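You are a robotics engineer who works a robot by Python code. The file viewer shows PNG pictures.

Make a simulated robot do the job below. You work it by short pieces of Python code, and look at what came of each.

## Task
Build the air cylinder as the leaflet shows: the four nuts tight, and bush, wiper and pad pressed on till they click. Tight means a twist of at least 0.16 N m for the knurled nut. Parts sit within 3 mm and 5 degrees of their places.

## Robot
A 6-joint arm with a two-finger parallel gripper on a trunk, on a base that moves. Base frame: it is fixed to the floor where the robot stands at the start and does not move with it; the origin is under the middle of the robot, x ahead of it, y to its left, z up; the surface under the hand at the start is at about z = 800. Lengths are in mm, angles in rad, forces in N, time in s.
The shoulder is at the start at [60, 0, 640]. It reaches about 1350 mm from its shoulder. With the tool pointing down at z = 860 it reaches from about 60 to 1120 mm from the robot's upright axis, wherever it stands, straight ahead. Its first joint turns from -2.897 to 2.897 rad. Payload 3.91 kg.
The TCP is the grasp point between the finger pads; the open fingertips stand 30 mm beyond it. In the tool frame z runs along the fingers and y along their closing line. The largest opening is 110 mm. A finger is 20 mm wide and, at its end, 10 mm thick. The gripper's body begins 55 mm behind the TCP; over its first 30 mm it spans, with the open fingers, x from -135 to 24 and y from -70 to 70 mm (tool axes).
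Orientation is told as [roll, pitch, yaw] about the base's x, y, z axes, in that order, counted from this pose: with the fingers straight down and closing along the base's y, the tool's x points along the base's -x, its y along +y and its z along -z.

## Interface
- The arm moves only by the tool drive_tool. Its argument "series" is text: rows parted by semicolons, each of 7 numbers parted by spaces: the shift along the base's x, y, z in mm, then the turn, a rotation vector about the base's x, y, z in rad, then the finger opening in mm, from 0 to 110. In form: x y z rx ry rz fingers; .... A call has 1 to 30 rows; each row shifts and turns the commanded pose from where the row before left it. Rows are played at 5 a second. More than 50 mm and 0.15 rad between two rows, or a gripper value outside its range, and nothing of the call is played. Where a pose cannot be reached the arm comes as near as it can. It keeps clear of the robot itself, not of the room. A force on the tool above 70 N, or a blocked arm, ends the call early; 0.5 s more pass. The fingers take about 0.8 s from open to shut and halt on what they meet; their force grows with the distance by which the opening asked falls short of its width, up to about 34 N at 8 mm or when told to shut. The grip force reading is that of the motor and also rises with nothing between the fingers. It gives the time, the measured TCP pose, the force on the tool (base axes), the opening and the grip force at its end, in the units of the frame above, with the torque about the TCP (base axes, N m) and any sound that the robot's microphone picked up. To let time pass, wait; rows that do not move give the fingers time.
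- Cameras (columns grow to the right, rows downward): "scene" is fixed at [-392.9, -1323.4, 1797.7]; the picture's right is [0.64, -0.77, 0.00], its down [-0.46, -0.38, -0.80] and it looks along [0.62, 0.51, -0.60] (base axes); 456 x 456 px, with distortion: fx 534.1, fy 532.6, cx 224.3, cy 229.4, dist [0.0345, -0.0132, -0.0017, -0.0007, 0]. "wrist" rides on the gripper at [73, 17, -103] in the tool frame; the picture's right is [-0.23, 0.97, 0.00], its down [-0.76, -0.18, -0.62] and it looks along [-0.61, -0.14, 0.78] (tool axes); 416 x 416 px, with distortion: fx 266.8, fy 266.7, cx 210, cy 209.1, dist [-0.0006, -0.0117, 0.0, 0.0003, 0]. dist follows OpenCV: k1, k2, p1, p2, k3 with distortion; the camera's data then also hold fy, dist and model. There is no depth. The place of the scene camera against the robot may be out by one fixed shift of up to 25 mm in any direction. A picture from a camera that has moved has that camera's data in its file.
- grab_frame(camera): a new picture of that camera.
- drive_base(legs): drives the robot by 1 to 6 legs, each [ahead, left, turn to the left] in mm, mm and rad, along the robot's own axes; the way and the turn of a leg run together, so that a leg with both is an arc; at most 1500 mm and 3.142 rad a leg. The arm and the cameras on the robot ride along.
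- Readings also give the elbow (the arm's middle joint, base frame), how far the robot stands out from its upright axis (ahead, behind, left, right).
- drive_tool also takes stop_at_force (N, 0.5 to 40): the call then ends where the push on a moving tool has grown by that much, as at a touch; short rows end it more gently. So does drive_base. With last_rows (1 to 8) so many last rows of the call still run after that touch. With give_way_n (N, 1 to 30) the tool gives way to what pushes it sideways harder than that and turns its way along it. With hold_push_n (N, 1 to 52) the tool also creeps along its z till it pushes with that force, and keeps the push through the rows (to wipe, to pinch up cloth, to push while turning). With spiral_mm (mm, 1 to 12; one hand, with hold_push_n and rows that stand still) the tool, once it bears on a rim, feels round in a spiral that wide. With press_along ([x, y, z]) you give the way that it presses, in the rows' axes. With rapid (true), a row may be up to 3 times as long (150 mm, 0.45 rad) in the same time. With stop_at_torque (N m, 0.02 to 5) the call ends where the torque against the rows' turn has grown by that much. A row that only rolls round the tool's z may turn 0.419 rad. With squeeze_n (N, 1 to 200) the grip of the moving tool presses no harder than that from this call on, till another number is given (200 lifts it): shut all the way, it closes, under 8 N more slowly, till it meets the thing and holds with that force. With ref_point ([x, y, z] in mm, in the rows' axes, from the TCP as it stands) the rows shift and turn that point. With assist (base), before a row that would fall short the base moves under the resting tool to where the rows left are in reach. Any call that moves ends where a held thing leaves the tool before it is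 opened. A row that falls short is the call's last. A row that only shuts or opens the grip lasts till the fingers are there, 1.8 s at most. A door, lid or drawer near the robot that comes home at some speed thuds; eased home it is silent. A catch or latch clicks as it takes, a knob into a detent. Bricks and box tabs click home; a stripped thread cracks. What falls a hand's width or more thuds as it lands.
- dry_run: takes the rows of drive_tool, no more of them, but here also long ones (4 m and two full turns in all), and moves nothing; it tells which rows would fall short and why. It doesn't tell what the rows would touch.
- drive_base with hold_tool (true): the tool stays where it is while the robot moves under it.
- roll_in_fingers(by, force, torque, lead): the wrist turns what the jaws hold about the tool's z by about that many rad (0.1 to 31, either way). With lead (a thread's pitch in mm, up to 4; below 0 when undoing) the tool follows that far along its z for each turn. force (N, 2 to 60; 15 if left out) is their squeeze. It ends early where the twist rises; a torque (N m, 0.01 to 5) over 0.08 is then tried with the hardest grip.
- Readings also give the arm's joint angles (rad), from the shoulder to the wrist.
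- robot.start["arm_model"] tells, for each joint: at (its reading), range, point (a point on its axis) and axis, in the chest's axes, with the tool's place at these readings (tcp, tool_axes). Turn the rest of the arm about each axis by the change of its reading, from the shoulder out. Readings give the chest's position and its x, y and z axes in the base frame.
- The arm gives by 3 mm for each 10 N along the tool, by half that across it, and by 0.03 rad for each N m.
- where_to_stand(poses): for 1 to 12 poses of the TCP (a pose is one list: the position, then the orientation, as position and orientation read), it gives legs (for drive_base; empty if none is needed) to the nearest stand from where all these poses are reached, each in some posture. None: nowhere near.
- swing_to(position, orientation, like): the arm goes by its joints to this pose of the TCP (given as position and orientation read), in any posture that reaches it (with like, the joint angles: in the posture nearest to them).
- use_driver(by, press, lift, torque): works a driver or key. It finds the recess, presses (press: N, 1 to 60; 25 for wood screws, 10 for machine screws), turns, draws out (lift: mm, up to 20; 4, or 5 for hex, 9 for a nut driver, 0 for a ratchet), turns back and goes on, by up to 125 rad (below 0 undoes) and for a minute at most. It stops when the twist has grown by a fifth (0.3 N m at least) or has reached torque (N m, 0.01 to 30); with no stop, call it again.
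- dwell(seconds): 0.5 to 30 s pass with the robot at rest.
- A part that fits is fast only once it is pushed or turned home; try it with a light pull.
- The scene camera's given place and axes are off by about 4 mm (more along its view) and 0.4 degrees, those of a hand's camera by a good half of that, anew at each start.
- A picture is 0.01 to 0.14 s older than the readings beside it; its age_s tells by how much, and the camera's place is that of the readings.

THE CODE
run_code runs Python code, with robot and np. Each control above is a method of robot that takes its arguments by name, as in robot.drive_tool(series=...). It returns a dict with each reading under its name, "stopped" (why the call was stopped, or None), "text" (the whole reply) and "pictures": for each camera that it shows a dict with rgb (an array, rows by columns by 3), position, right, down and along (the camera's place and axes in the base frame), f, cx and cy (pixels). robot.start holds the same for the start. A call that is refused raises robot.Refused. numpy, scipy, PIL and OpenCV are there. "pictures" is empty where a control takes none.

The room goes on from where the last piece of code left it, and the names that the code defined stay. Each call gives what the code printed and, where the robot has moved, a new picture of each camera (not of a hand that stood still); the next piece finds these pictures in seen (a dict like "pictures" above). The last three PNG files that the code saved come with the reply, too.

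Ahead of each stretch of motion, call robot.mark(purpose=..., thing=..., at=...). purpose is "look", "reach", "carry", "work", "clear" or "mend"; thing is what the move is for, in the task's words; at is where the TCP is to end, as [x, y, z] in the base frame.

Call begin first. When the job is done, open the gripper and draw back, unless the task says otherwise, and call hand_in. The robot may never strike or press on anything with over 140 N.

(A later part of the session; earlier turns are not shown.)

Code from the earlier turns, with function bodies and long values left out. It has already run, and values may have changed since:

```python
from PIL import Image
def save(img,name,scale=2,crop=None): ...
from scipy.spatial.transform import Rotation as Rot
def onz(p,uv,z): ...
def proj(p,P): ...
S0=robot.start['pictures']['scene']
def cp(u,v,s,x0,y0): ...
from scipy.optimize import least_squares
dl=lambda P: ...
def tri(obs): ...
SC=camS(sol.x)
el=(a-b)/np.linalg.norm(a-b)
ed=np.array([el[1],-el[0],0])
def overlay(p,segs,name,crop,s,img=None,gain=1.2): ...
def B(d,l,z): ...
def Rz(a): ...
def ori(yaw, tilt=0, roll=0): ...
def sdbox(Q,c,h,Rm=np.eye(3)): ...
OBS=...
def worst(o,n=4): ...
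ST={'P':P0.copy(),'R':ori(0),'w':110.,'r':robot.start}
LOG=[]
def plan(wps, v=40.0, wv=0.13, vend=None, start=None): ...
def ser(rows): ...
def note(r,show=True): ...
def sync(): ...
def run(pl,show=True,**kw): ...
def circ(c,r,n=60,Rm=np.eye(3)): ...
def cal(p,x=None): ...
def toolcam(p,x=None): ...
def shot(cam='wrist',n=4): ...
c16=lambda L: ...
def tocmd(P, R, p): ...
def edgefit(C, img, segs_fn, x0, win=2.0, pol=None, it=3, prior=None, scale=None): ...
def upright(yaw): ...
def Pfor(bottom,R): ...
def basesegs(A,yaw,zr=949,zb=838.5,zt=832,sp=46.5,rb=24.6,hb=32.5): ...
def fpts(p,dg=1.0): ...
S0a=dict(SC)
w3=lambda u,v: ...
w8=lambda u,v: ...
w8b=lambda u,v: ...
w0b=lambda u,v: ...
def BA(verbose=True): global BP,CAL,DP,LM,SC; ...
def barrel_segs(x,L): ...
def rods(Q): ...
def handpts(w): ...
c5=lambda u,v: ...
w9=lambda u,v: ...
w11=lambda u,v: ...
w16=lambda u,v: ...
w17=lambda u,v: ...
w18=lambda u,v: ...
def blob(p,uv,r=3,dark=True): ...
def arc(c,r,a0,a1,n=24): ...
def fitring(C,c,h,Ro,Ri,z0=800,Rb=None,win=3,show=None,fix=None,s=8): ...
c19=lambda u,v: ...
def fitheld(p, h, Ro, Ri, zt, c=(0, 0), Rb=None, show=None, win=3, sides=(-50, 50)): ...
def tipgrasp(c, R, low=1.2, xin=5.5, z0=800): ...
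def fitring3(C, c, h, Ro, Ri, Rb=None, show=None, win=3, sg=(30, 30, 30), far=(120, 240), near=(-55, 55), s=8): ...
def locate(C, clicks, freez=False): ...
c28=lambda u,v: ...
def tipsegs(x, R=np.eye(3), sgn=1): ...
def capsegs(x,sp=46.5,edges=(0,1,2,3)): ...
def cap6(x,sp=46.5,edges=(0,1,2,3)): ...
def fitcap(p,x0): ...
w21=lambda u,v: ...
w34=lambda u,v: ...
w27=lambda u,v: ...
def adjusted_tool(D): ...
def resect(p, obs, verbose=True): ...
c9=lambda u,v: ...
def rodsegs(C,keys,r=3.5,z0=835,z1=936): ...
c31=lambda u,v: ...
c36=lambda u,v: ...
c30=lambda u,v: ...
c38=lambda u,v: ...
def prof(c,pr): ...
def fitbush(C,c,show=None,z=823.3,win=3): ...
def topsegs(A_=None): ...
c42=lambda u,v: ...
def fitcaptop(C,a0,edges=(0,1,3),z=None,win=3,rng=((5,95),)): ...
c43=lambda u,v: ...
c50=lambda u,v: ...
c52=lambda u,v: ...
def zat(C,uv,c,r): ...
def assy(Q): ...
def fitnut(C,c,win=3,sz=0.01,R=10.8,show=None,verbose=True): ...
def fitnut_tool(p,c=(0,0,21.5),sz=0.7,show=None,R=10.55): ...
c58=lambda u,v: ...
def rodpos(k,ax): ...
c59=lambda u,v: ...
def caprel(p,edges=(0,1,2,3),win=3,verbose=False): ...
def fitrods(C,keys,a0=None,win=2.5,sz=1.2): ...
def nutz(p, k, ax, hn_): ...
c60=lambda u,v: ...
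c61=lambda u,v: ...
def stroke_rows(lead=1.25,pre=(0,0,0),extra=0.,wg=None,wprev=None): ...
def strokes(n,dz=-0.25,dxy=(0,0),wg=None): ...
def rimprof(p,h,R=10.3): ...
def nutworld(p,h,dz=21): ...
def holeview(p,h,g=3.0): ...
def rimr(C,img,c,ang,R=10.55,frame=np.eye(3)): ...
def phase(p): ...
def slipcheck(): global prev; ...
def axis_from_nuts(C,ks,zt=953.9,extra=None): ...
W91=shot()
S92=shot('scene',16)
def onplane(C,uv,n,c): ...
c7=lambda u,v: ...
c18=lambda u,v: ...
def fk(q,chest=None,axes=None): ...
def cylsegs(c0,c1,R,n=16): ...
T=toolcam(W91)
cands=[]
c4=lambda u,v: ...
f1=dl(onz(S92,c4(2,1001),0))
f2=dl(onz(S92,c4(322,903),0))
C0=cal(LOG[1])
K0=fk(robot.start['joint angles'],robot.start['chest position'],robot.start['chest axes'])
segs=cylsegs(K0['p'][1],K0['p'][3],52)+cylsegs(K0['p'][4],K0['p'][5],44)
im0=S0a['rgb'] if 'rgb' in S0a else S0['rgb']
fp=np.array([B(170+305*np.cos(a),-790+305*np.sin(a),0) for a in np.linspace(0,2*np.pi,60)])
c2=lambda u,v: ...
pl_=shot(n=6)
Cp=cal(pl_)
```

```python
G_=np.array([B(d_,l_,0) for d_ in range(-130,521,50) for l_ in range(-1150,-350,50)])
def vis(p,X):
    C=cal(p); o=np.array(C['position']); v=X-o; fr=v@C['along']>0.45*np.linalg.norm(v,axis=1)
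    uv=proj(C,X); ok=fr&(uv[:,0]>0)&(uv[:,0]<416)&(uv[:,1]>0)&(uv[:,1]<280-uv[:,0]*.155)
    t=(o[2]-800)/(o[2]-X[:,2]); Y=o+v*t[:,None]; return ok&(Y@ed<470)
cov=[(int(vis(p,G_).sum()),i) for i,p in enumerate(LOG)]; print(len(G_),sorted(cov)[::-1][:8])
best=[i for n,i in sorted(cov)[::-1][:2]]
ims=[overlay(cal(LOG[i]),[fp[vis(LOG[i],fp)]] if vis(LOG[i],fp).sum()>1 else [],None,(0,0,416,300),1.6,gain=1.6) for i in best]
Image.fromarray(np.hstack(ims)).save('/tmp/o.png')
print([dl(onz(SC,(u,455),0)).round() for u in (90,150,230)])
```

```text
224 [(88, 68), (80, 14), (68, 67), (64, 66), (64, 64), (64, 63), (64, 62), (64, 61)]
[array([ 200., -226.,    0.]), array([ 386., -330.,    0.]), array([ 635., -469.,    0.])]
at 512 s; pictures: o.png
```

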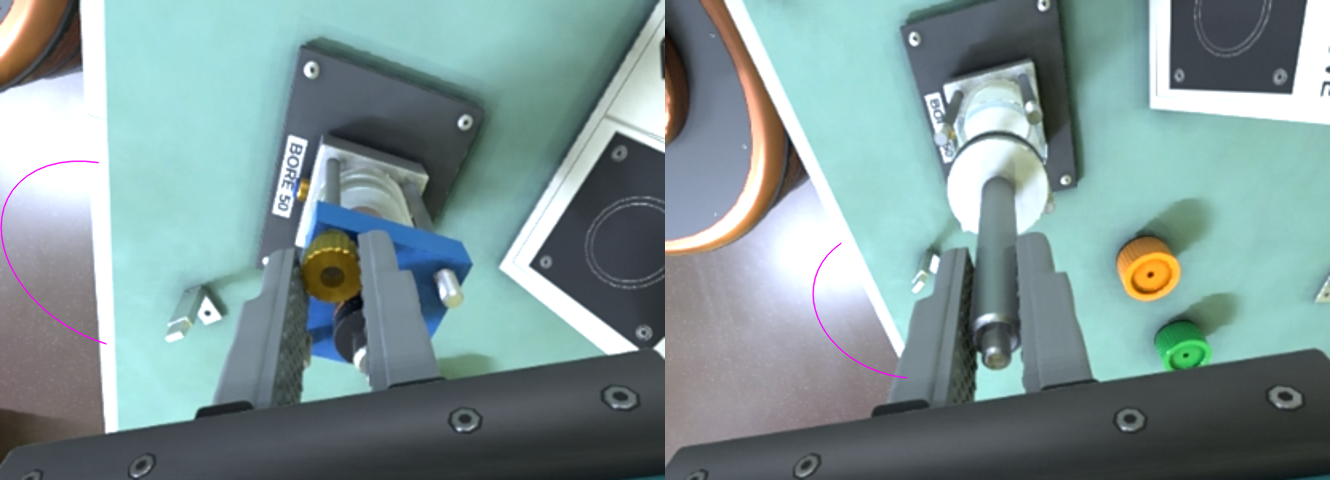

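```python
E3=np.stack([ed,el,[0,0,1.]],1)
def chest_of(bd,bl,head=0.):
    Rb=Rz(head); return B(bd,bl,0)+Rb@np.array([64.6,-1,639.]),Rb.T
def ik(P,R,chest,axes,q0):
    idx=[0,1,3,4,5,6]
    def res(x):
        q=np.zeros(7); q[idx]=x; K=fk(q,chest,axes); return np.r_[K['tcp']-P,200*Rot.from_matrix(K['R']@R.T).as_rotvec()]
    s=least_squares(res,np.array(q0)[idx],method='lm',xtol=1e-6,ftol=1e-6); q=np.zeros(7); q[idx]=s.x; return q,np.abs(s.fun).max()
GEO=dict(wall=1047.,dd=0.,dl=0.,dz=0.)
def sd_leaf(Q,d0,l0,l1):
    q=Q@E3; u=np.array([149.4,0,261.5]);L=np.linalg.norm(u);u/=L; Rm=np.stack([u,[0,1,0],np.cross(u,[0,1,0])],1)
    return sdbox(q,np.array([d0+74.7+1,(l0+l1)/2,930.7]),np.array([L/2,(l1-l0)/2,3]),Rm)
def sd_prop(Q,d0,l0,l1):
    q=Q@E3; a=((q[:,0]-(d0+177.5))+0.294*(q[:,2]-800))/1.042; b=-((q[:,0]-d0)-0.571*(q[:,2]-800))/1.152; c=np.abs(q[:,1]-(l0+l1)/2)-((l1-l0)/2-82)
    v=np.stack([np.maximum(a,b),c],1); return np.linalg.norm(np.maximum(v,0),axis=1)+np.minimum(v.max(1),0)
def env(Q):
    Q2=Q-B(GEO['dd'],GEO['dl'],GEO['dz']); d_=Q2@ed
    o={'wall':GEO['wall']-d_,'table':sdbox(Q2@E3,np.array([755,0,775.]),np.array([282,2500,25.])),'leafST':sd_leaf(Q2,756,-122,303),'prop':sd_prop(Q2,756,-122,303),'leafAC':np.minimum(sd_leaf(Q2,838,-925,-501),sd_prop(Q2,838,-925,-501))}
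    for k in ('br2','br1','orange','green','assy'): o[k]=OBS[k](Q)
    return o
def bodies(P,R,w,K):
    H={k:(P+v@R.T,0) for k,v in handpts(w).items()}
    sh=P+R@np.array([0,0,-205.])-K['p'][5]; p=K['p']+sh*np.array([0,0,0,.5,.7,1,1])[:,None]; Wc=p[5]; f=K['a'][4]; a6=K['a'][5]
    H['fore']=(Wc-np.outer(np.linspace(65,480,84),f),44); H['neck']=(Wc-np.outer([45,55],f),38)
    u=np.cross(a6,f); t=np.linspace(0,2*np.pi,36); ring=np.outer(np.cos(t),u)+np.outer(np.sin(t),f)
    H['wrist']=(np.vstack([Wc+42*ring+s*a6 for s in (-42,-20,0,20,42)]),0)
    H['flange']=(P+np.outer(np.linspace(-170,-105,8),R[:,2]),36)
    H['upper']=(p[1]+np.outer(np.linspace(0,1,40),p[3]-p[1]),55); H['elbow']=(p[3][None],75)
    return H
def full(P,R,w,chest,axes,q0):
    q,e=ik(P,R,chest,axes,q0); K=fk(q,chest,axes); o={}
    for b,(Q,r_) in bodies(P,R,w,K).items():
        for n,v in env(Q).items(): o[n+'/'+b]=v.min()-r_
    return o,q,e
YL=np.degrees(np.arctan2(el[1],el[0]))
def gpose(pad,th,lean,s,off=0):
    R=ori(YL-lean,-th); return pad-off*ed-s*R[:,2],R
padc=B(991,84,814.5)
q0=np.array([-0.4,0.9,0,0.7,1.0,0.9,-0.8])
for th,lean,bd,bl in [(53,6,165,-790),(53,6,165,-830),(53,6,165,-860),(53,6,120,-800),(53,6,100,-780),(53,6,200,-860),(55,6,165,-830),(55,4,165,-830),(55,4,140,-830)]:
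    P,R=gpose(padc,th,lean,24); ch,axs=chest_of(bd,bl); o,q,e=full(P,R,46,ch,axs,q0); print((th,lean,bd,bl),q.round(2),round(e,1),worst(o,6))
```

```text
(53, 6, 165, -790) [-0.35  0.8   0.    0.97  0.85  0.79 -1.18] 0.0 [('table/fing', 2.9), ('wall/body', 3.4), ('prop/body', 4.1), ('wall/box', 8.9), ('leafST/fore', 9.6), ('table/cam', 16.0)]
(53, 6, 165, -830) [-0.38  0.87  0.    0.85  0.8   0.81 -1.09] 0.0 [('table/fing', 2.9), ('wall/body', 3.4), ('prop/body', 4.1), ('table/upper', 6.7), ('wall/box', 8.9), ('leafST/fore', 14.2)]
(53, 6, 165, -860) [-0.4   0.93  0.    0.74  0.75  0.84 -1.02] 0.0 [('table/upper', -9.1), ('table/fing', 2.9), ('wall/body', 3.4), ('prop/body', 4.1), ('wall/box', 8.9), ('table/cam', 16.0)]
(53, 6, 120, -800) [-0.33  0.91  0.    0.78  0.8   0.87 -1.11] 0.0 [('table/fing', 2.9), ('wall/body', 3.4), ('prop/body', 4.1), ('wall/box', 8.9), ('leafST/fore', 10.7), ('table/cam', 16.0)]
(53, 6, 100, -780) [-0.3   0.92  0.    0.76  0.81  0.89 -1.12] 0.0 [('table/fing', 2.9), ('wall/body', 3.4), ('prop/body', 4.1), ('leafST/fore', 8.4), ('wall/box', 8.9), ('table/cam', 16.0)]
(53, 6, 200, -860) [-0.42  0.86  0.    0.87  0.78  0.77 -1.06] 0.0 [('table/upper', -9.3), ('table/fing', 2.9), ('wall/body', 3.4), ('prop/body', 4.1), ('wall/box', 8.9), ('table/cam', 16.0)]
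(55, 6, 165, -830) [-0.37  0.86  0.    0.88  0.86  0.79 -1.14] 0.0 [('table/fing', 2.9), ('prop/body', 3.3), ('wall/body', 3.6), ('table/upper', 8.8), ('wall/box', 9.5), ('table/cam', 9.9)]
(55, 4, 165, -830) [-0.37  0.87  0.    0.85  0.87  0.82 -1.17] 0.0 [('wall/body', 1.7), ('table/fing', 2.9), ('table/upper', 4.6), ('prop/body', 5.7), ('table/cam', 9.9), ('wall/box', 9.9)]
(55, 4, 140, -830) [-0.35  0.93  0.    0.76  0.85  0.86 -1.14] 0.0 [('wall/body', 1.7), ('table/upper', 2.6), ('table/fing', 2.9), ('prop/body', 5.7), ('table/cam', 9.9), ('wall/box', 9.9)]
at 512 s; pictures: none, as the robot has not moved
```

```python
def fullcheck(pl,chest=None,axes=None,q0=None,n=6,W=None,skip=()):
    r=ST['r']; ch=np.array(r['chest position']) if chest is None else chest; axs=np.array(r['chest axes']) if axes is None else axes; q=np.array(r['joint angles'] if q0 is None else q0)
    o={}; qs=[]
    for i,(Q,R,w) in enumerate(zip(pl['Q'],pl['R'],pl['W'])):
        c,q,e=full(Q,R,w if W is None else W,ch,axs,q); qs.append(q)
        if e>1: print('row',i,'ik error',e)
        for k,v in c.items():
            if k not in skip and v<o.get(k,(1e9,))[0]: o[k]=(round(float(v),1),i)
    qs=np.array(qs); print(len(qs),'rows',sorted(o.items(),key=lambda a:a[1][0])[:n]); print('q min',qs.min(0).round(2),'max',qs.max(0).round(2),'end',qs[-1].round(2),'max step',np.abs(np.diff(qs,axis=0)).max(0).round(2) if len(qs)>1 else ''); return qs
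P0=ST['P'].copy(); RG=ori(YL-5,-53); PL=B(925,-262,950)
pl=plan([(P0+[0,0,24],None,30),(P0+[2,-8,52],ori(-150),34),(B(690,-230,1045),ori(-70),44),(B(800,-285,1030),ori(10,-12),50),(B(890,-275,985),ori(50,-38),50),(PL,RG,50)],v=[22,30,40,40,35,25],wv=0.145,start=(ST['P'],ST['R'],28))
qs=fullcheck(pl)
print(robot.dry_run(series=ser(list(pl['rows'][:30])))['text'])
q=qs[-1]
for t in np.linspace(0,1,6):
    ch,axs=chest_of(165*t,-810*t); c,q,e=full(PL,RG,50,ch,axs,q); print(t,q.round(2),worst(c,4))
```

```text
31 rows [('assy/fing', (4.3, 0)), ('leafAC/wrist', (47.3, 30)), ('wall/body', (66.8, 30)), ('assy/body', (67.6, 0)), ('wall/box', (73.6, 30)), ('wall/fing', (81.1, 30))]
q min [ 0.64 -0.03  0.    0.95 -0.01  1.41 -1.87] max [0.86 0.69 0.   1.77 0.87 1.84 2.17] end [ 0.86  0.69  0.    0.95  0.87  1.84 -1.87] max step [0.02 0.06 0.   0.05 0.09 0.08 0.16]
every row is in reach
0.0 [ 0.86  0.69  0.    0.95  0.87  1.84 -1.88] [('leafAC/wrist', 47.3), ('wall/body', 66.8), ('wall/box', 73.6), ('wall/fing', 81.1)]
0.2 [ 0.72  0.5   0.    1.28  0.89  1.64 -1.88] [('leafAC/wrist', 47.5), ('wall/body', 66.8), ('wall/box', 73.6), ('wall/fing', 81.1)]
0.4 [ 0.54  0.37  0.    1.48  0.93  1.46 -1.83] [('leafAC/wrist', 46.6), ('wall/body', 66.8), ('wall/box', 73.6), ('wall/fing', 81.1)]
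0.6000000000000001 [ 0.33  0.3   0.    1.58  0.97  1.28 -1.74] [('leafAC/wrist', 45.5), ('wall/body', 66.8), ('wall/box', 73.6), ('wall/fing', 81.1)]
0.8 [ 0.11  0.29  0.    1.59  0.99  1.11 -1.62] [('leafAC/wrist', 44.3), ('wall/body', 66.8), ('wall/box', 73.6), ('wall/fing', 81.1)]
1.0 [-0.1   0.34  0.    1.52  0.98  0.95 -1.47] [('leafAC/wrist', 44.2), ('wall/body', 66.8), ('wall/box', 73.6), ('wall/fing', 81.1)]
at 512 s; pictures: scene, wrist
```

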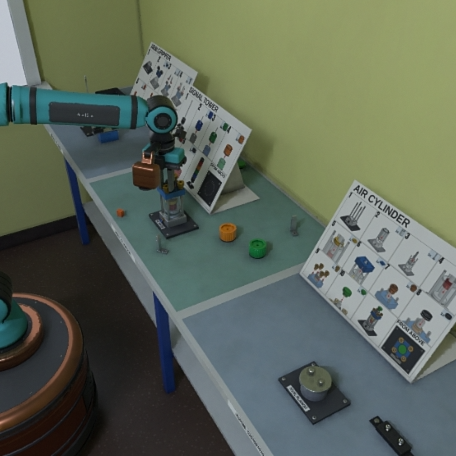

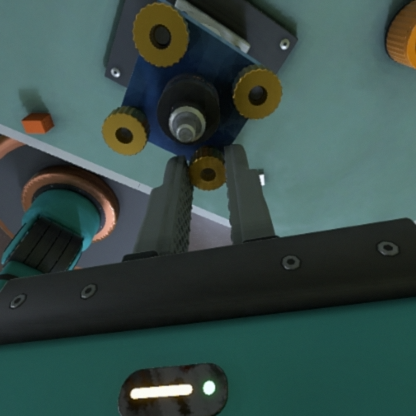

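```python
robot.mark(purpose='clear',thing='knurled nut 4',at=(P0+[0,0,40]).round(1).tolist())
r=run([[0,0,0,0,0,0,28],[0,0,8,0,0,0,29],[0,0,18,0,0,0,30],[0,0,14,0,0,0,32]])
pl=plan([(B(690,-230,1045),ori(-70),44),(B(800,-285,1030),ori(10,-12),50),(B(890,-275,985),ori(50,-38),50),(PL,RG,50)],v=[40,40,35,25],wv=0.147)
if len(pl['Q'])>30:
    pl=plan([(B(690,-230,1045),ori(-70),44),(B(800,-285,1030),ori(10,-16),50),(PL,RG,50)],v=[40,40,35],wv=0.147)
qs=fullcheck(pl)
```

```text
t 513.4 P [520.5, -345.8, 1016.1] o [-0.001, -0.008, -2.806] F [-0.4, -0.2, -0.4] M [0.0, 0.05, 0.02] w 32.8 g 0.1 | stop: None {"joints allow a turn about the tool's z of": [0.698, -5.061]}
   meas-cmd [ 0.3 -0.2  0.7] [0.0025 0.0019 0.005 ]
30 rows [('assy/fing', (26.4, 0)), ('leafAC/wrist', (47.3, 29)), ('wall/body', (66.8, 29)), ('wall/box', (73.6, 29)), ('wall/fing', (81.1, 29)), ('wall/wrist', (82.3, 29))]
q min [ 0.65 -0.03  0.    0.95 -0.01  1.44 -1.87] max [0.87 0.69 0.   1.71 0.87 1.84 2.09] end [ 0.86  0.69  0.    0.95  0.87  1.84 -1.87] max step [0.02 0.06 0.   0.05 0.09 0.08 0.16]
at 513 s; pictures: scene, wrist
```

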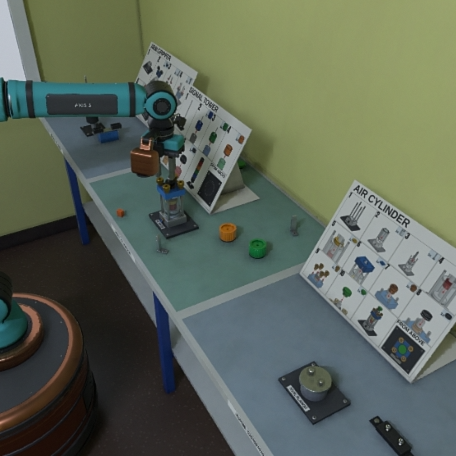

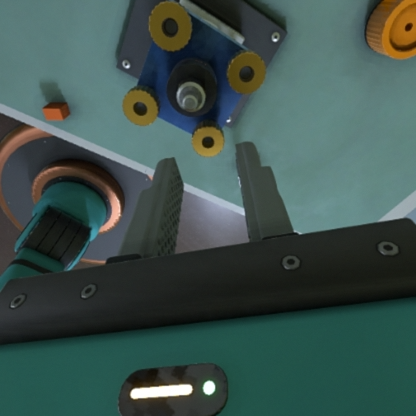

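```python
W93=shot(n=6)
robot.mark(purpose='reach',thing='pad',at=PL.round(1).tolist())
r=run(pl)
W94=shot(n=12); C94=cal(W94); S94=shot('scene',8)
up=lambda im,g=1.5:np.clip(im[::-1,::-1]*float(g),0,255).astype(np.uint8)
save(up(W94['rgb']),'/tmp/w.png',2.6,(0,110,416,416))
save(np.clip(S94['rgb']*1.3,0,255).astype(np.uint8),'/tmp/s.png',5,(150,90,370,280))
print(r['text'])
```

```text
cam-tcp [ 519.11 -346.28 1014.62] minus cmd [-1.09 -0.68 -0.78] minus reading [-1.39 -0.48 -1.48] rot [ 0.0023 -0.0019  0.0069]
t 519.9 P [760.7, -586.5, 950.6] o [-0.008, -0.923, 1.115] F [-0.9, 0.3, 0.1] M [0.0, -0.02, -0.01] w 49.6 g 0.0 | stop: None {"joints allow a turn about the tool's z of": [4.538, -0.698]}
   meas-cmd [-0.72  0.45  0.6 ] [-0.004  -0.0034  0.0058]
   cam-tcp [ 761.65 -587.7   948.45] minus cmd [ 0.23 -0.75 -1.55] minus reading [ 0.95 -1.2  -2.15] rot [-0.006  -0.0024  0.0054]
t: 519.9
position: [760.7, -586.5, 950.6]
orientation: [-0.008, -0.923, 1.115]
force: [-0.9, 0.3, 0.1]
moment: [0.0, -0.02, -0.01]
gripper_width: 49.6
grasp_force: 0.0
joint angles: [0.864, 0.682, 0.0, 0.955, 0.867, 1.838, -1.883]
elbow: [325.8, -311.9, 1071.9]
joints allow a turn about the tool's z of: [4.538, -0.698]
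robot x, y, heading: [-3.1, 0.1, -0.001]
stands out: [811.0, 305.0, 305.0, 802.0]
chest position: [62.7, -2.7, 639.9]
chest axes: [[1.0, 0.0, -0.0044], [0.0, 1.0, 0.0039], [0.0044, -0.0039, 1.0]]
at 520 s; pictures: scene, wrist, w.png, s.png
```

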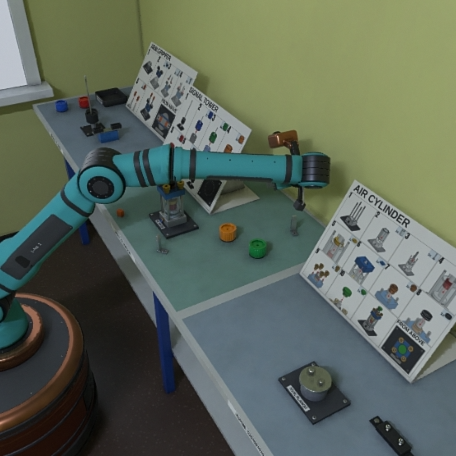

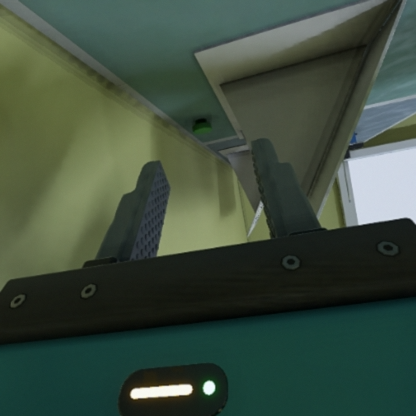

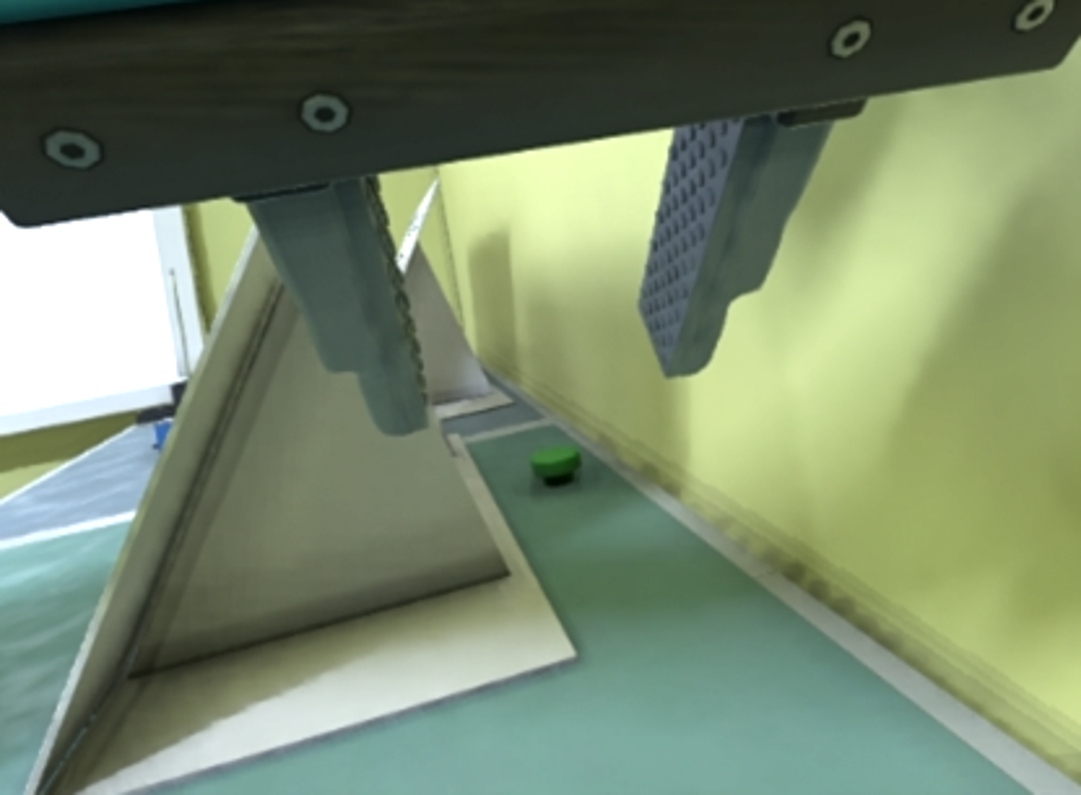

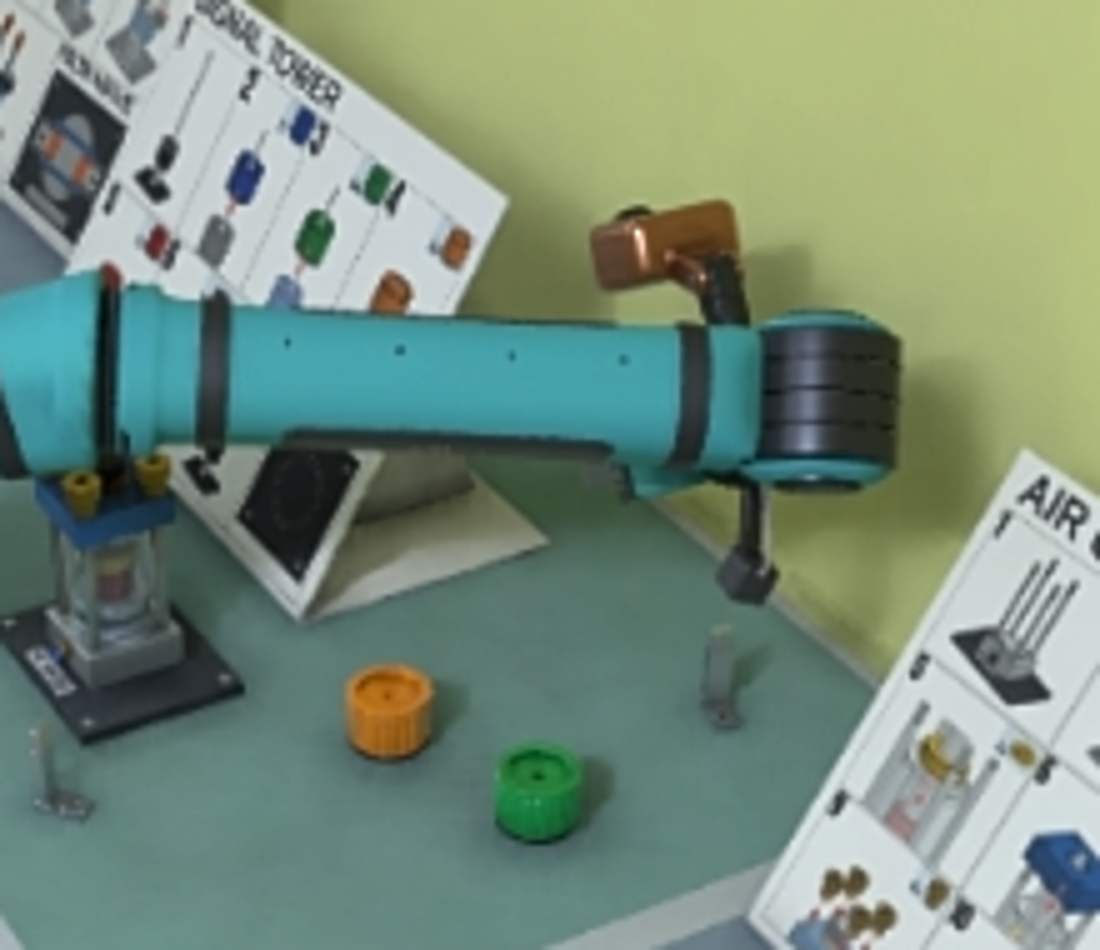

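```python
def cpf(u,v,s,x0,y0): return 415-cp(u,v,s,x0,y0)
save(up(W94['rgb'],2.2),'/tmp/w.png',10,(150,230,260,320))
f=lambda u,v:cpf(u,v,2.6,0,110)
for nme,(uv,z) in dict(sheetBR=((578,657),802),ribBack=((510,574),802),ribFront=((129,677),802),sheetBL=((458,435),802),mat1=((1015,783),800),mat2=((700,540),800),tab1=((1075,778),800),tab2=((720,530),800),padfoot=((557,484),800)).items(): print(nme,dl(onz(C94,f(*uv),z)).round(1))
print('cam',dl(C94['position']))
```

```text
sheetBR [ 944.9 -127.9  802. ]
ribBack [933.9 -42.6 802. ]
ribFront [760.3 -43.5 802. ]
sheetBL [941.7 279.9 802. ]
mat1 [1031.2 -236.6  800. ]
mat2 [1029.3  -57.9  800. ]
tab1 [1044.7 -241.9  800. ]
tab2 [1042.9  -53.2  800. ]
padfoot [988.7  78.7 800. ]
cam [ 897.4597024  -388.08704093  952.44554273]
at 520 s; pictures: w.png
```

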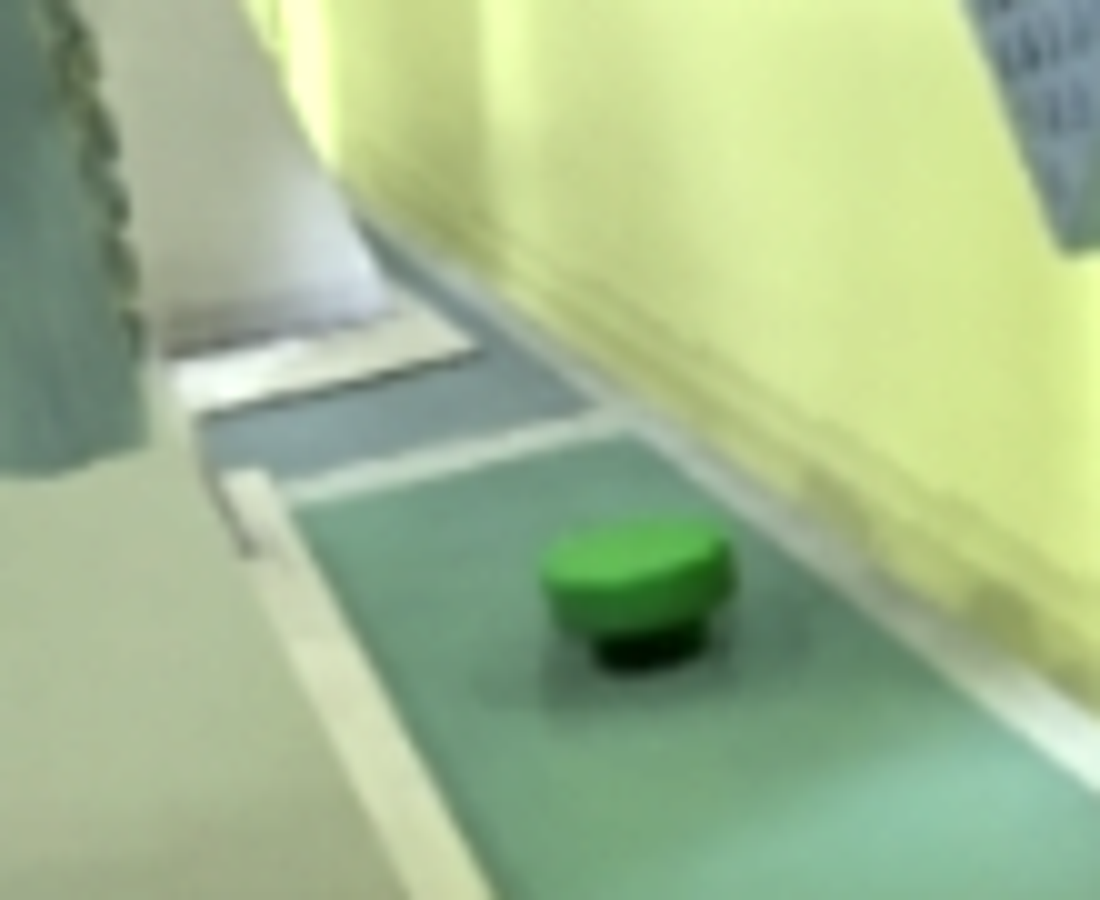

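```python
save(up(W94['rgb'],1.3),'/tmp/w.png',10,(140,165,220,265))
g10=lambda u,v:cpf(u,v,10,150,230)
for nme,uv in dict(c1=f(440,175),c2=f(452,260),c3=f(464,335)).items(): print(nme,dl(onplane(C94,uv,el,1161)).round(1))
for nme,uv in dict(t1=g10(1090,705),t2=g10(680,425),t3=g10(470,275),t4=g10(375,215)).items(): print(nme,dl(onz(C94,uv,800)).round(1))
def padsegs(x,C):
    # x: centre xy, top z, head R, head thickness, stem R, bottom z
    v=np.array(C['position'])[:2]-x[:2]; a=np.degrees(np.arctan2(v[1],v[0])); c=lambda z:np.r_[x[:2],z]
    side=lambda R,z0,z1,s:np.array([c(z)+R*np.array([np.cos(np.radians(a+s*90)),np.sin(np.radians(a+s*90)),0]) for z in np.linspace(z0,z1,4)])
    return [circ(c(x[2]),x[3],28),arc(c(x[2]-x[4]),x[3],a-80,a+80,14),arc(c(x[6]),x[5],a-75,a+75,10),side(x[3],x[2]-x[4]+1,x[2]-1,1),side(x[3],x[2]-x[4]+1,x[2]-1,-1)]
x0=np.r_[B(990,88,0)[:2],821,17.5,10,10.5,800]
xp,n,e=edgefit(C94,np.clip(W94['rgb']*2.,0,255),lambda x:padsegs(x,C94),x0,win=2,it=4,prior=lambda x:(x-x0)/np.array([20,20,5,3,3,3,.01]))
print(dl(np.r_[xp[:2],xp[2]]).round(1),xp[3:].round(1),n,e)
u=proj(C94,np.r_[xp[:2],812])[0].astype(int); overlay(C94,padsegs(xp,C94),'/tmp/o.png',(u[0]-25,u[1]-20,u[0]+25,u[1]+20),16,gain=2.2)
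print('tri',dl(tri([(C94,proj(C94,xp[:3])[0]),(S92,c18(385,508))])[0]) if True else '')
```

```text
c1 [1057.8 1161.  1178.3]
c2 [1052.1 1161.   986.4]
c3 [1050.2 1161.   817.4]
t1 [1043.5    7.3  800. ]
t2 [1039.5  241.1  800. ]
t3 [1037.3  511.   800. ]
t4 [1032.2  699.2  800. ]
[991.2  80.9 819. ] [ 17.2   9.1   9.6 800. ] 59 0.08634801589562131
tri [991.90314064  84.78994228 817.8426631 ]
at 520 s; pictures: w.png, o.png
```

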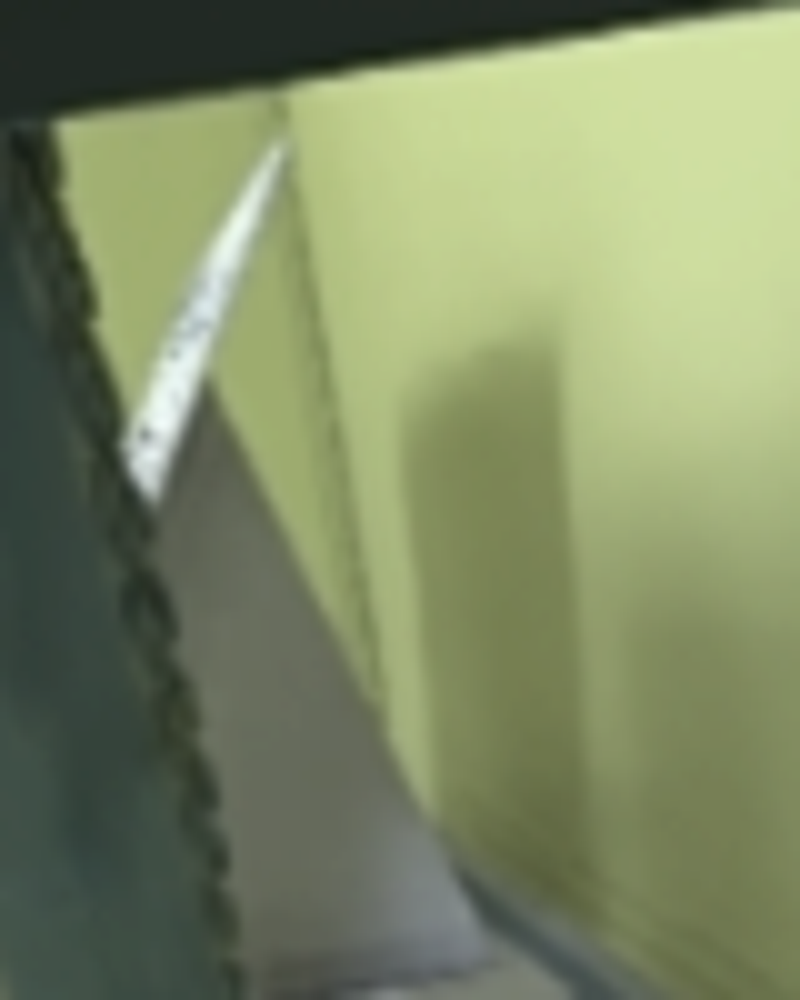

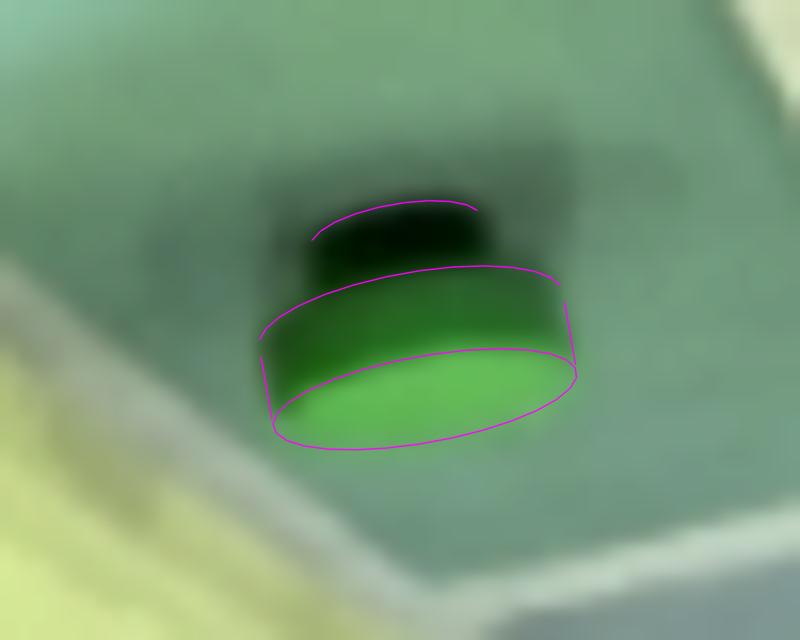

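```python
GEO['wall']=1057.
def env(Q):
    Q2=Q-B(GEO['dd'],GEO['dl'],GEO['dz']); d_=Q2@ed
    o={'wall':GEO['wall']-d_,'table':sdbox(Q2@E3,np.array([759,0,775.]),np.array([284,2500,25.])),'leafST':sd_leaf(Q2,757,-126,295),'rib':np.minimum(sd_prop(Q2,757,-44-82,-39+82),sd_prop(Q2,757,205-82,212+82)),'leafAC':np.minimum(sd_leaf(Q2,838,-925,-501),sd_prop(Q2,838,-925,-501))}
    for k in ('br2','br1','orange','green','assy'): o[k]=OBS[k](Q)
    return o
padc=B(991.5,83,814.5)
for th,lean,bd,bl in [(53,4,165,-810),(53,3,165,-810),(54,3,165,-810),(54,2,165,-810),(54,3,140,-800),(54,3,190,-810),(54,3,190,-790),(54,3,165,-795),(54,3,120,-800)]:
    P,R=gpose(padc,th,lean,23); ch,axs=chest_of(bd,bl); o,q,e=full(P,R,48,ch,axs,q0); print((th,lean,bd,bl),q.round(2),worst(o,7))
```

```text
(53, 4, 165, -810) [-0.36  0.85  0.    0.89  0.84  0.84 -1.16] [('table/fing', 2.3), ('wall/body', 11.0), ('table/upper', 12.8), ('leafST/fore', 13.0), ('table/cam', 15.4), ('rib/body', 17.7), ('wall/box', 19.0)]
(53, 3, 165, -810) [-0.36  0.85  0.    0.88  0.84  0.85 -1.17] [('table/fing', 2.3), ('wall/body', 10.1), ('table/upper', 10.7), ('leafST/fore', 15.0), ('table/cam', 15.4), ('rib/body', 18.1), ('wall/box', 19.3)]
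(54, 3, 165, -810) [-0.35  0.85  0.    0.9   0.87  0.84 -1.2 ] [('table/fing', 2.3), ('wall/body', 10.1), ('table/upper', 11.6), ('table/cam', 12.4), ('rib/body', 17.0), ('leafST/fore', 17.2), ('wall/box', 19.5)]
(54, 2, 165, -810) [-0.35  0.86  0.    0.88  0.88  0.86 -1.21] [('table/fing', 2.3), ('wall/body', 9.2), ('table/upper', 9.6), ('table/cam', 12.4), ('rib/body', 17.7), ('wall/wrist', 18.5), ('leafST/fore', 19.2)]
(54, 3, 140, -800) [-0.33  0.88  0.    0.84  0.86  0.88 -1.19] [('table/fing', 2.3), ('wall/body', 10.1), ('table/cam', 12.4), ('table/upper', 15.8), ('leafST/fore', 16.0), ('rib/body', 17.0), ('wall/box', 19.5)]
(54, 3, 190, -810) [-0.37  0.81  0.    0.98  0.89  0.81 -1.22] [('table/fing', 2.3), ('table/upper', 8.0), ('wall/body', 10.1), ('table/cam', 12.4), ('rib/body', 17.0), ('leafST/fore', 17.5), ('wall/box', 19.5)]
(54, 3, 190, -790) [-0.36  0.78  0.    1.03  0.92  0.8  -1.26] [('table/fing', 2.3), ('wall/body', 10.1), ('table/cam', 12.4), ('table/upper', 14.6), ('leafST/fore', 15.2), ('rib/body', 17.0), ('wall/box', 19.5)]
(54, 3, 165, -795) [-0.34  0.83  0.    0.94  0.89  0.84 -1.23] [('table/fing', 2.3), ('wall/body', 10.1), ('table/cam', 12.4), ('leafST/fore', 15.4), ('rib/body', 17.0), ('table/upper', 17.4), ('wall/box', 19.5)]
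(54, 3, 120, -800) [-0.32  0.93  0.    0.75  0.85  0.91 -1.16] [('table/fing', 2.3), ('wall/body', 10.1), ('table/cam', 12.4), ('table/upper', 12.5), ('leafST/fore', 16.1), ('rib/body', 17.0), ('wall/box', 19.5)]
at 520 s; pictures: none, as the robot has not moved
```

```python
tb_=B(165,-795,0); b=ST['r']['robot x, y, heading']; leg=[float(tb_[0]-b[0]),float(tb_[1]-b[1]),0.0]; print(leg)
robot.mark(purpose='reach',thing='pad',at=PL.round(1).tolist())
r=robot.drive_base(legs=[leg],hold_tool=True); note(r); sync(); print(r['text'])
W95=shot(n=12); C95=cal(W95); S95=shot('scene',8)
save(up(W95['rgb']),'/tmp/w.png',2.6,(0,110,416,416))
save(np.clip(S95['rgb']*1.3,0,255).astype(np.uint8),'/tmp/s.png',2.3)
```

```text
[-139.11655191573112, -799.4900502015272, 0.0]
t 536.7 P [761.5, -597.2, 950.3] o [-0.006, -0.921, 1.111] F [0.0, 0.1, 1.0] M [0.01, 0.0, -0.01] w 49.6 g 0.0 | stop: None {}
t: 536.7
position: [761.5, -597.2, 950.3]
orientation: [-0.006, -0.921, 1.111]
force: [0.0, 0.1, 1.0]
moment: [0.01, 0.0, -0.01]
gripper_width: 49.6
grasp_force: 0.0
joint angles: [-0.089, 0.314, 0.0, 1.545, 0.976, 0.956, -1.485]
elbow: [143.9, -790.2, 1188.5]
robot x, y, heading: [-135.5, -805.8, -0.005]
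stands out: [950.0, 305.0, 305.0, 305.0]
chest position: [-77.6, -808.8, 638.9]
chest axes: [[1.0, -0.0032, -0.0046], [0.0032, 1.0, -0.0005], [0.0046, 0.0004, 1.0]]
   cam-tcp [ 761.33 -597.87  947.85] minus cmd [-0.17 -0.67 -2.45] minus reading [-0.17 -0.67 -2.45] rot [-0.0026  0.0006 -0.0016]
at 537 s; pictures: scene, wrist, w.png, s.png
```

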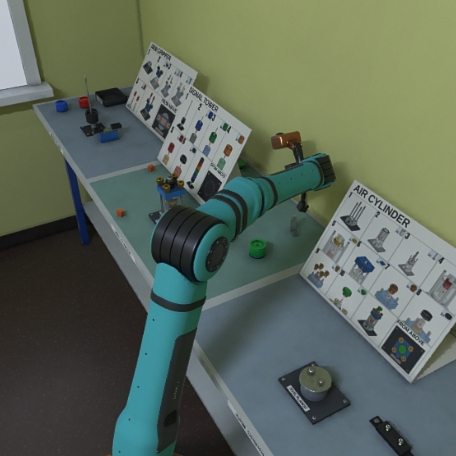

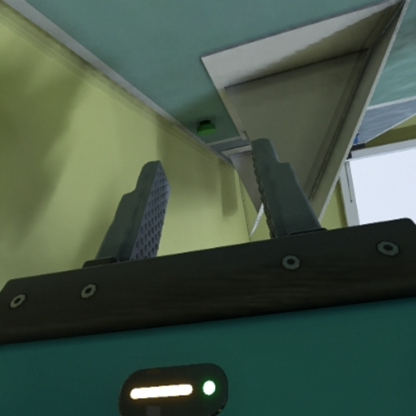

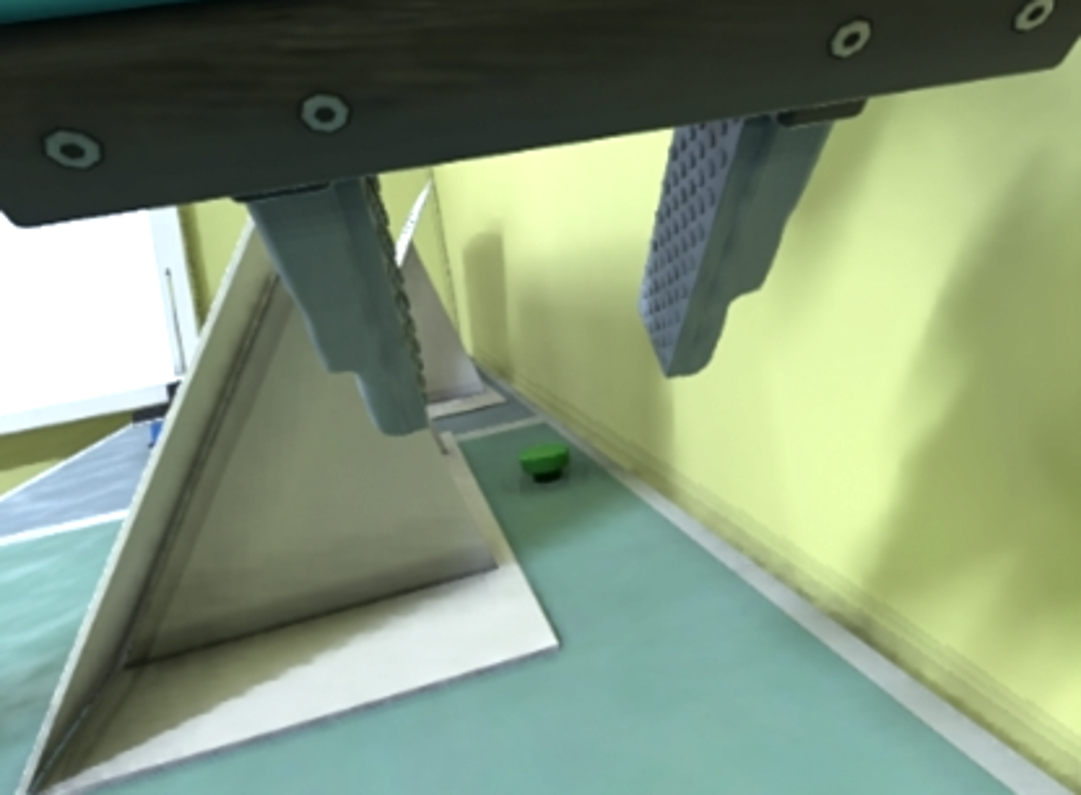

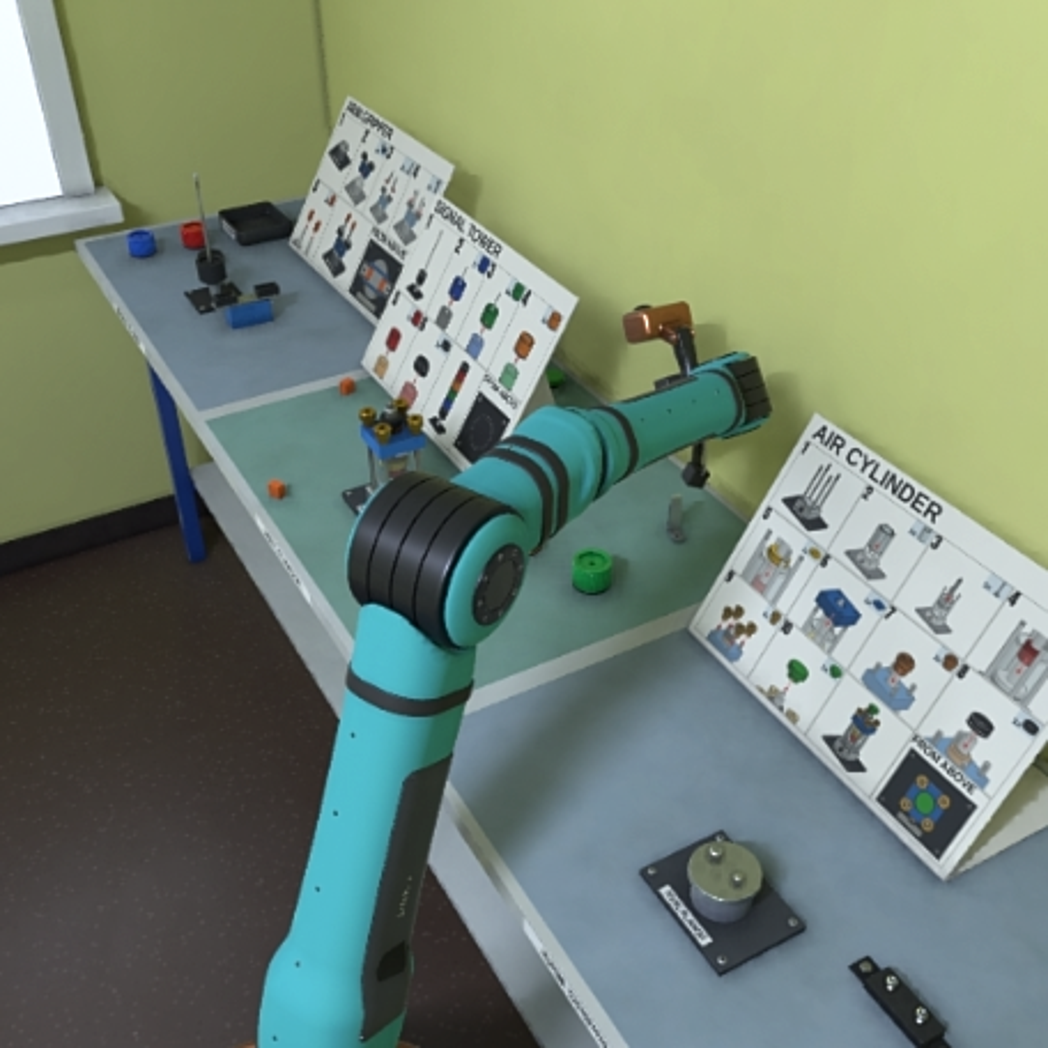

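```python
def fitpad(C,x0,win=3,sig=(20,20,5,.3,.3,.3,.01),gain=2.,show=None,pad=25):
    x0=np.array(x0,float); img=np.clip(C['rgb']*float(gain),0,255)
    x,n,e=edgefit(C,img,lambda x:padsegs(x,C),x0,win=win,it=4,prior=lambda x:(x-x0)/np.array(sig))
    x,n,e=edgefit(C,img,lambda x:padsegs(x,C),x,win=1.5,it=2,prior=lambda x:(x-x0)/np.array(sig))
    print('pad',dl(x[:3]).round(1),x[3:].round(2),n,round(e,2))
    if show: u=proj(C,np.r_[x[:2],x[2]-7])[0].astype(int); overlay(C,padsegs(x,C),show,(u[0]-pad,u[1]-pad,u[0]+pad,u[1]+pad),400/pad,gain=gain)
    return x
for nme,(uv,z) in dict(sheetBR=((559,645),802),ribBack=((497,567),802),padfoot=((546,482),800),mat1=((1015,790),800)).items(): print(nme,dl(onz(C95,f(*uv),z)).round(1))
xp2=fitpad(C95,xp,show='/tmp/n.png')
K=fk(ST['r']['joint angles']); print(K['tcp'],ST['r']['position'])
overlay(S95,cylsegs(K['p'][1],K['p'][3],55)+cylsegs(K['p'][5]-65*K['a'][4],K['p'][4],44)+cylsegs(K['p'][5]-42*K['a'][5],K['p'][5]+42*K['a'][5],42),'/tmp/o.png',(80,110,370,456),3.2,gain=1.3)
```

```text
sheetBR [ 944.  -127.8  802. ]
ribBack [933.2 -43.2 802. ]
padfoot [987.   73.9 800. ]
mat1 [1032.2 -249.3  800. ]
pad [990.3  79.6 818.9] [ 17.13   9.18   9.63 800.  ] 57 0.09
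[ 758.0660037  -596.5640855   952.33524347] [761.5, -597.2, 950.3]
at 537 s; pictures: n.png, o.png
```

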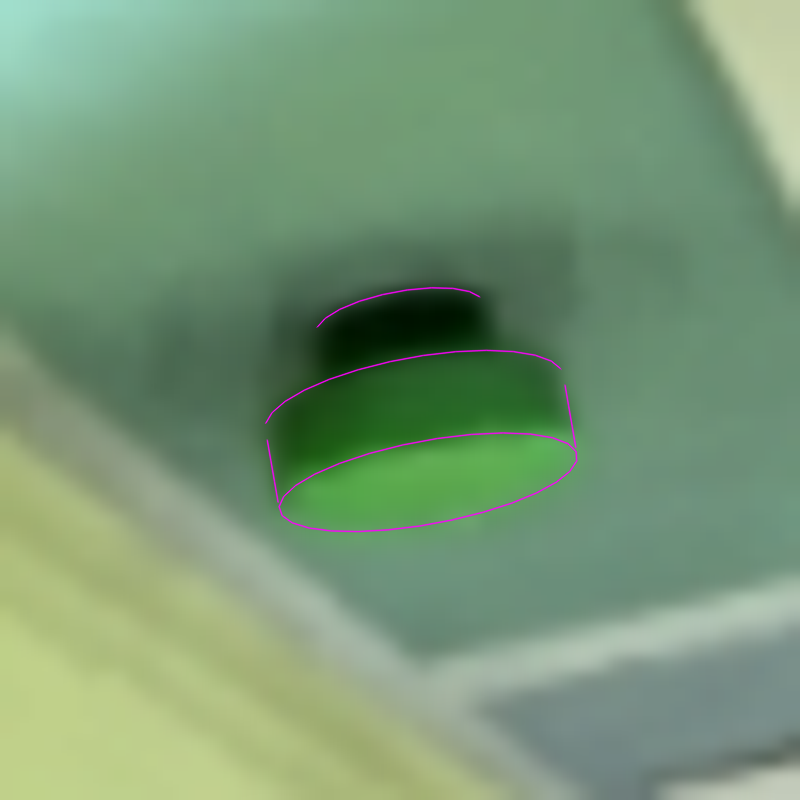

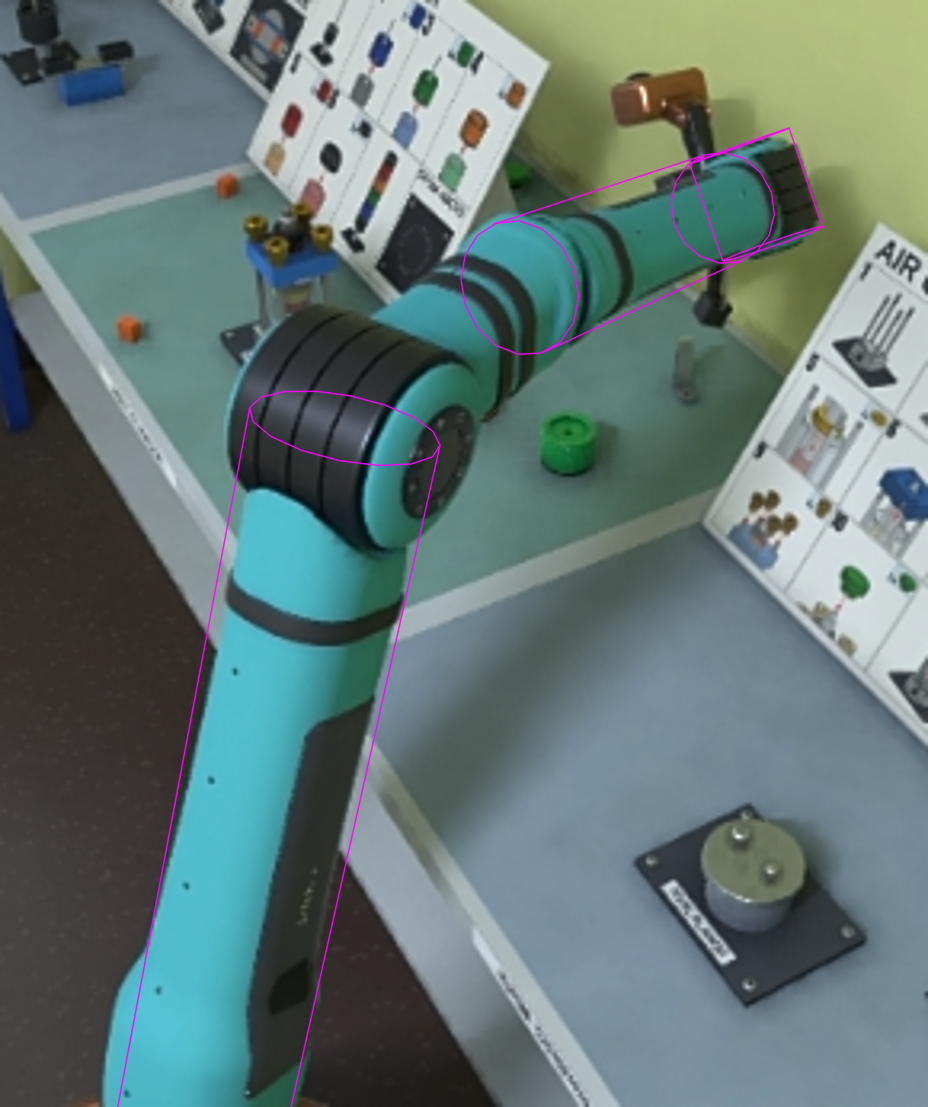

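```python
padc=B(990.7,81,814.5); PG,RG=gpose(padc,54,3,23); print(dl(PG))
Ppre=PG-45*el+[0,0,18]-4*ed
pl=plan([(B(972,-170,912),RG,50),(B(982,-70,878),RG,50),(Ppre,RG,50)],v=[32,28,17])
qs=fullcheck(pl,n=8); print(robot.dry_run(series=ser(list(pl['rows'])))['text'])
pl2=plan([(PG,RG,50)],v=10,start=(Ppre,RG,50)); _=fullcheck(pl2,q0=qs[-1],n=8)
```

```text
[989.72616441  62.41810991 828.0190608 ]
14 rows [('rib/body', (7.3, 13)), ('wall/body', (14.8, 11)), ('table/fing', (20.3, 13)), ('wall/box', (24.1, 11)), ('rib/fing', (24.7, 8)), ('wall/wrist', (28.7, 12)), ('leafST/box', (29.4, 3)), ('table/cam', (30.4, 13))]
q min [-0.32  0.35  0.    1.05  0.92  0.84 -1.48] max [-0.1   0.74  0.    1.51  0.99  0.96 -1.28] end [-0.32  0.74  0.    1.05  0.92  0.84 -1.28] max step [0.03 0.05 0.   0.05 0.01 0.02 0.02]
every row is in reach
6 rows [('table/fing', (2.3, 5)), ('rib/body', (7.9, 0)), ('wall/body', (10.9, 5)), ('table/cam', (12.4, 5)), ('table/upper', (15.2, 5)), ('leafST/fore', (17.2, 5)), ('wall/box', (20.3, 5)), ('wall/wrist', (23.0, 5))]
q min [-0.35  0.75  0.    0.94  0.89  0.83 -1.28] max [-0.33  0.82  0.    1.04  0.92  0.84 -1.22] end [-0.35  0.82  0.    0.94  0.89  0.83 -1.22] max step [0.01 0.02 0.   0.02 0.01 0.   0.01]
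at 537 s; pictures: scene, wrist
```

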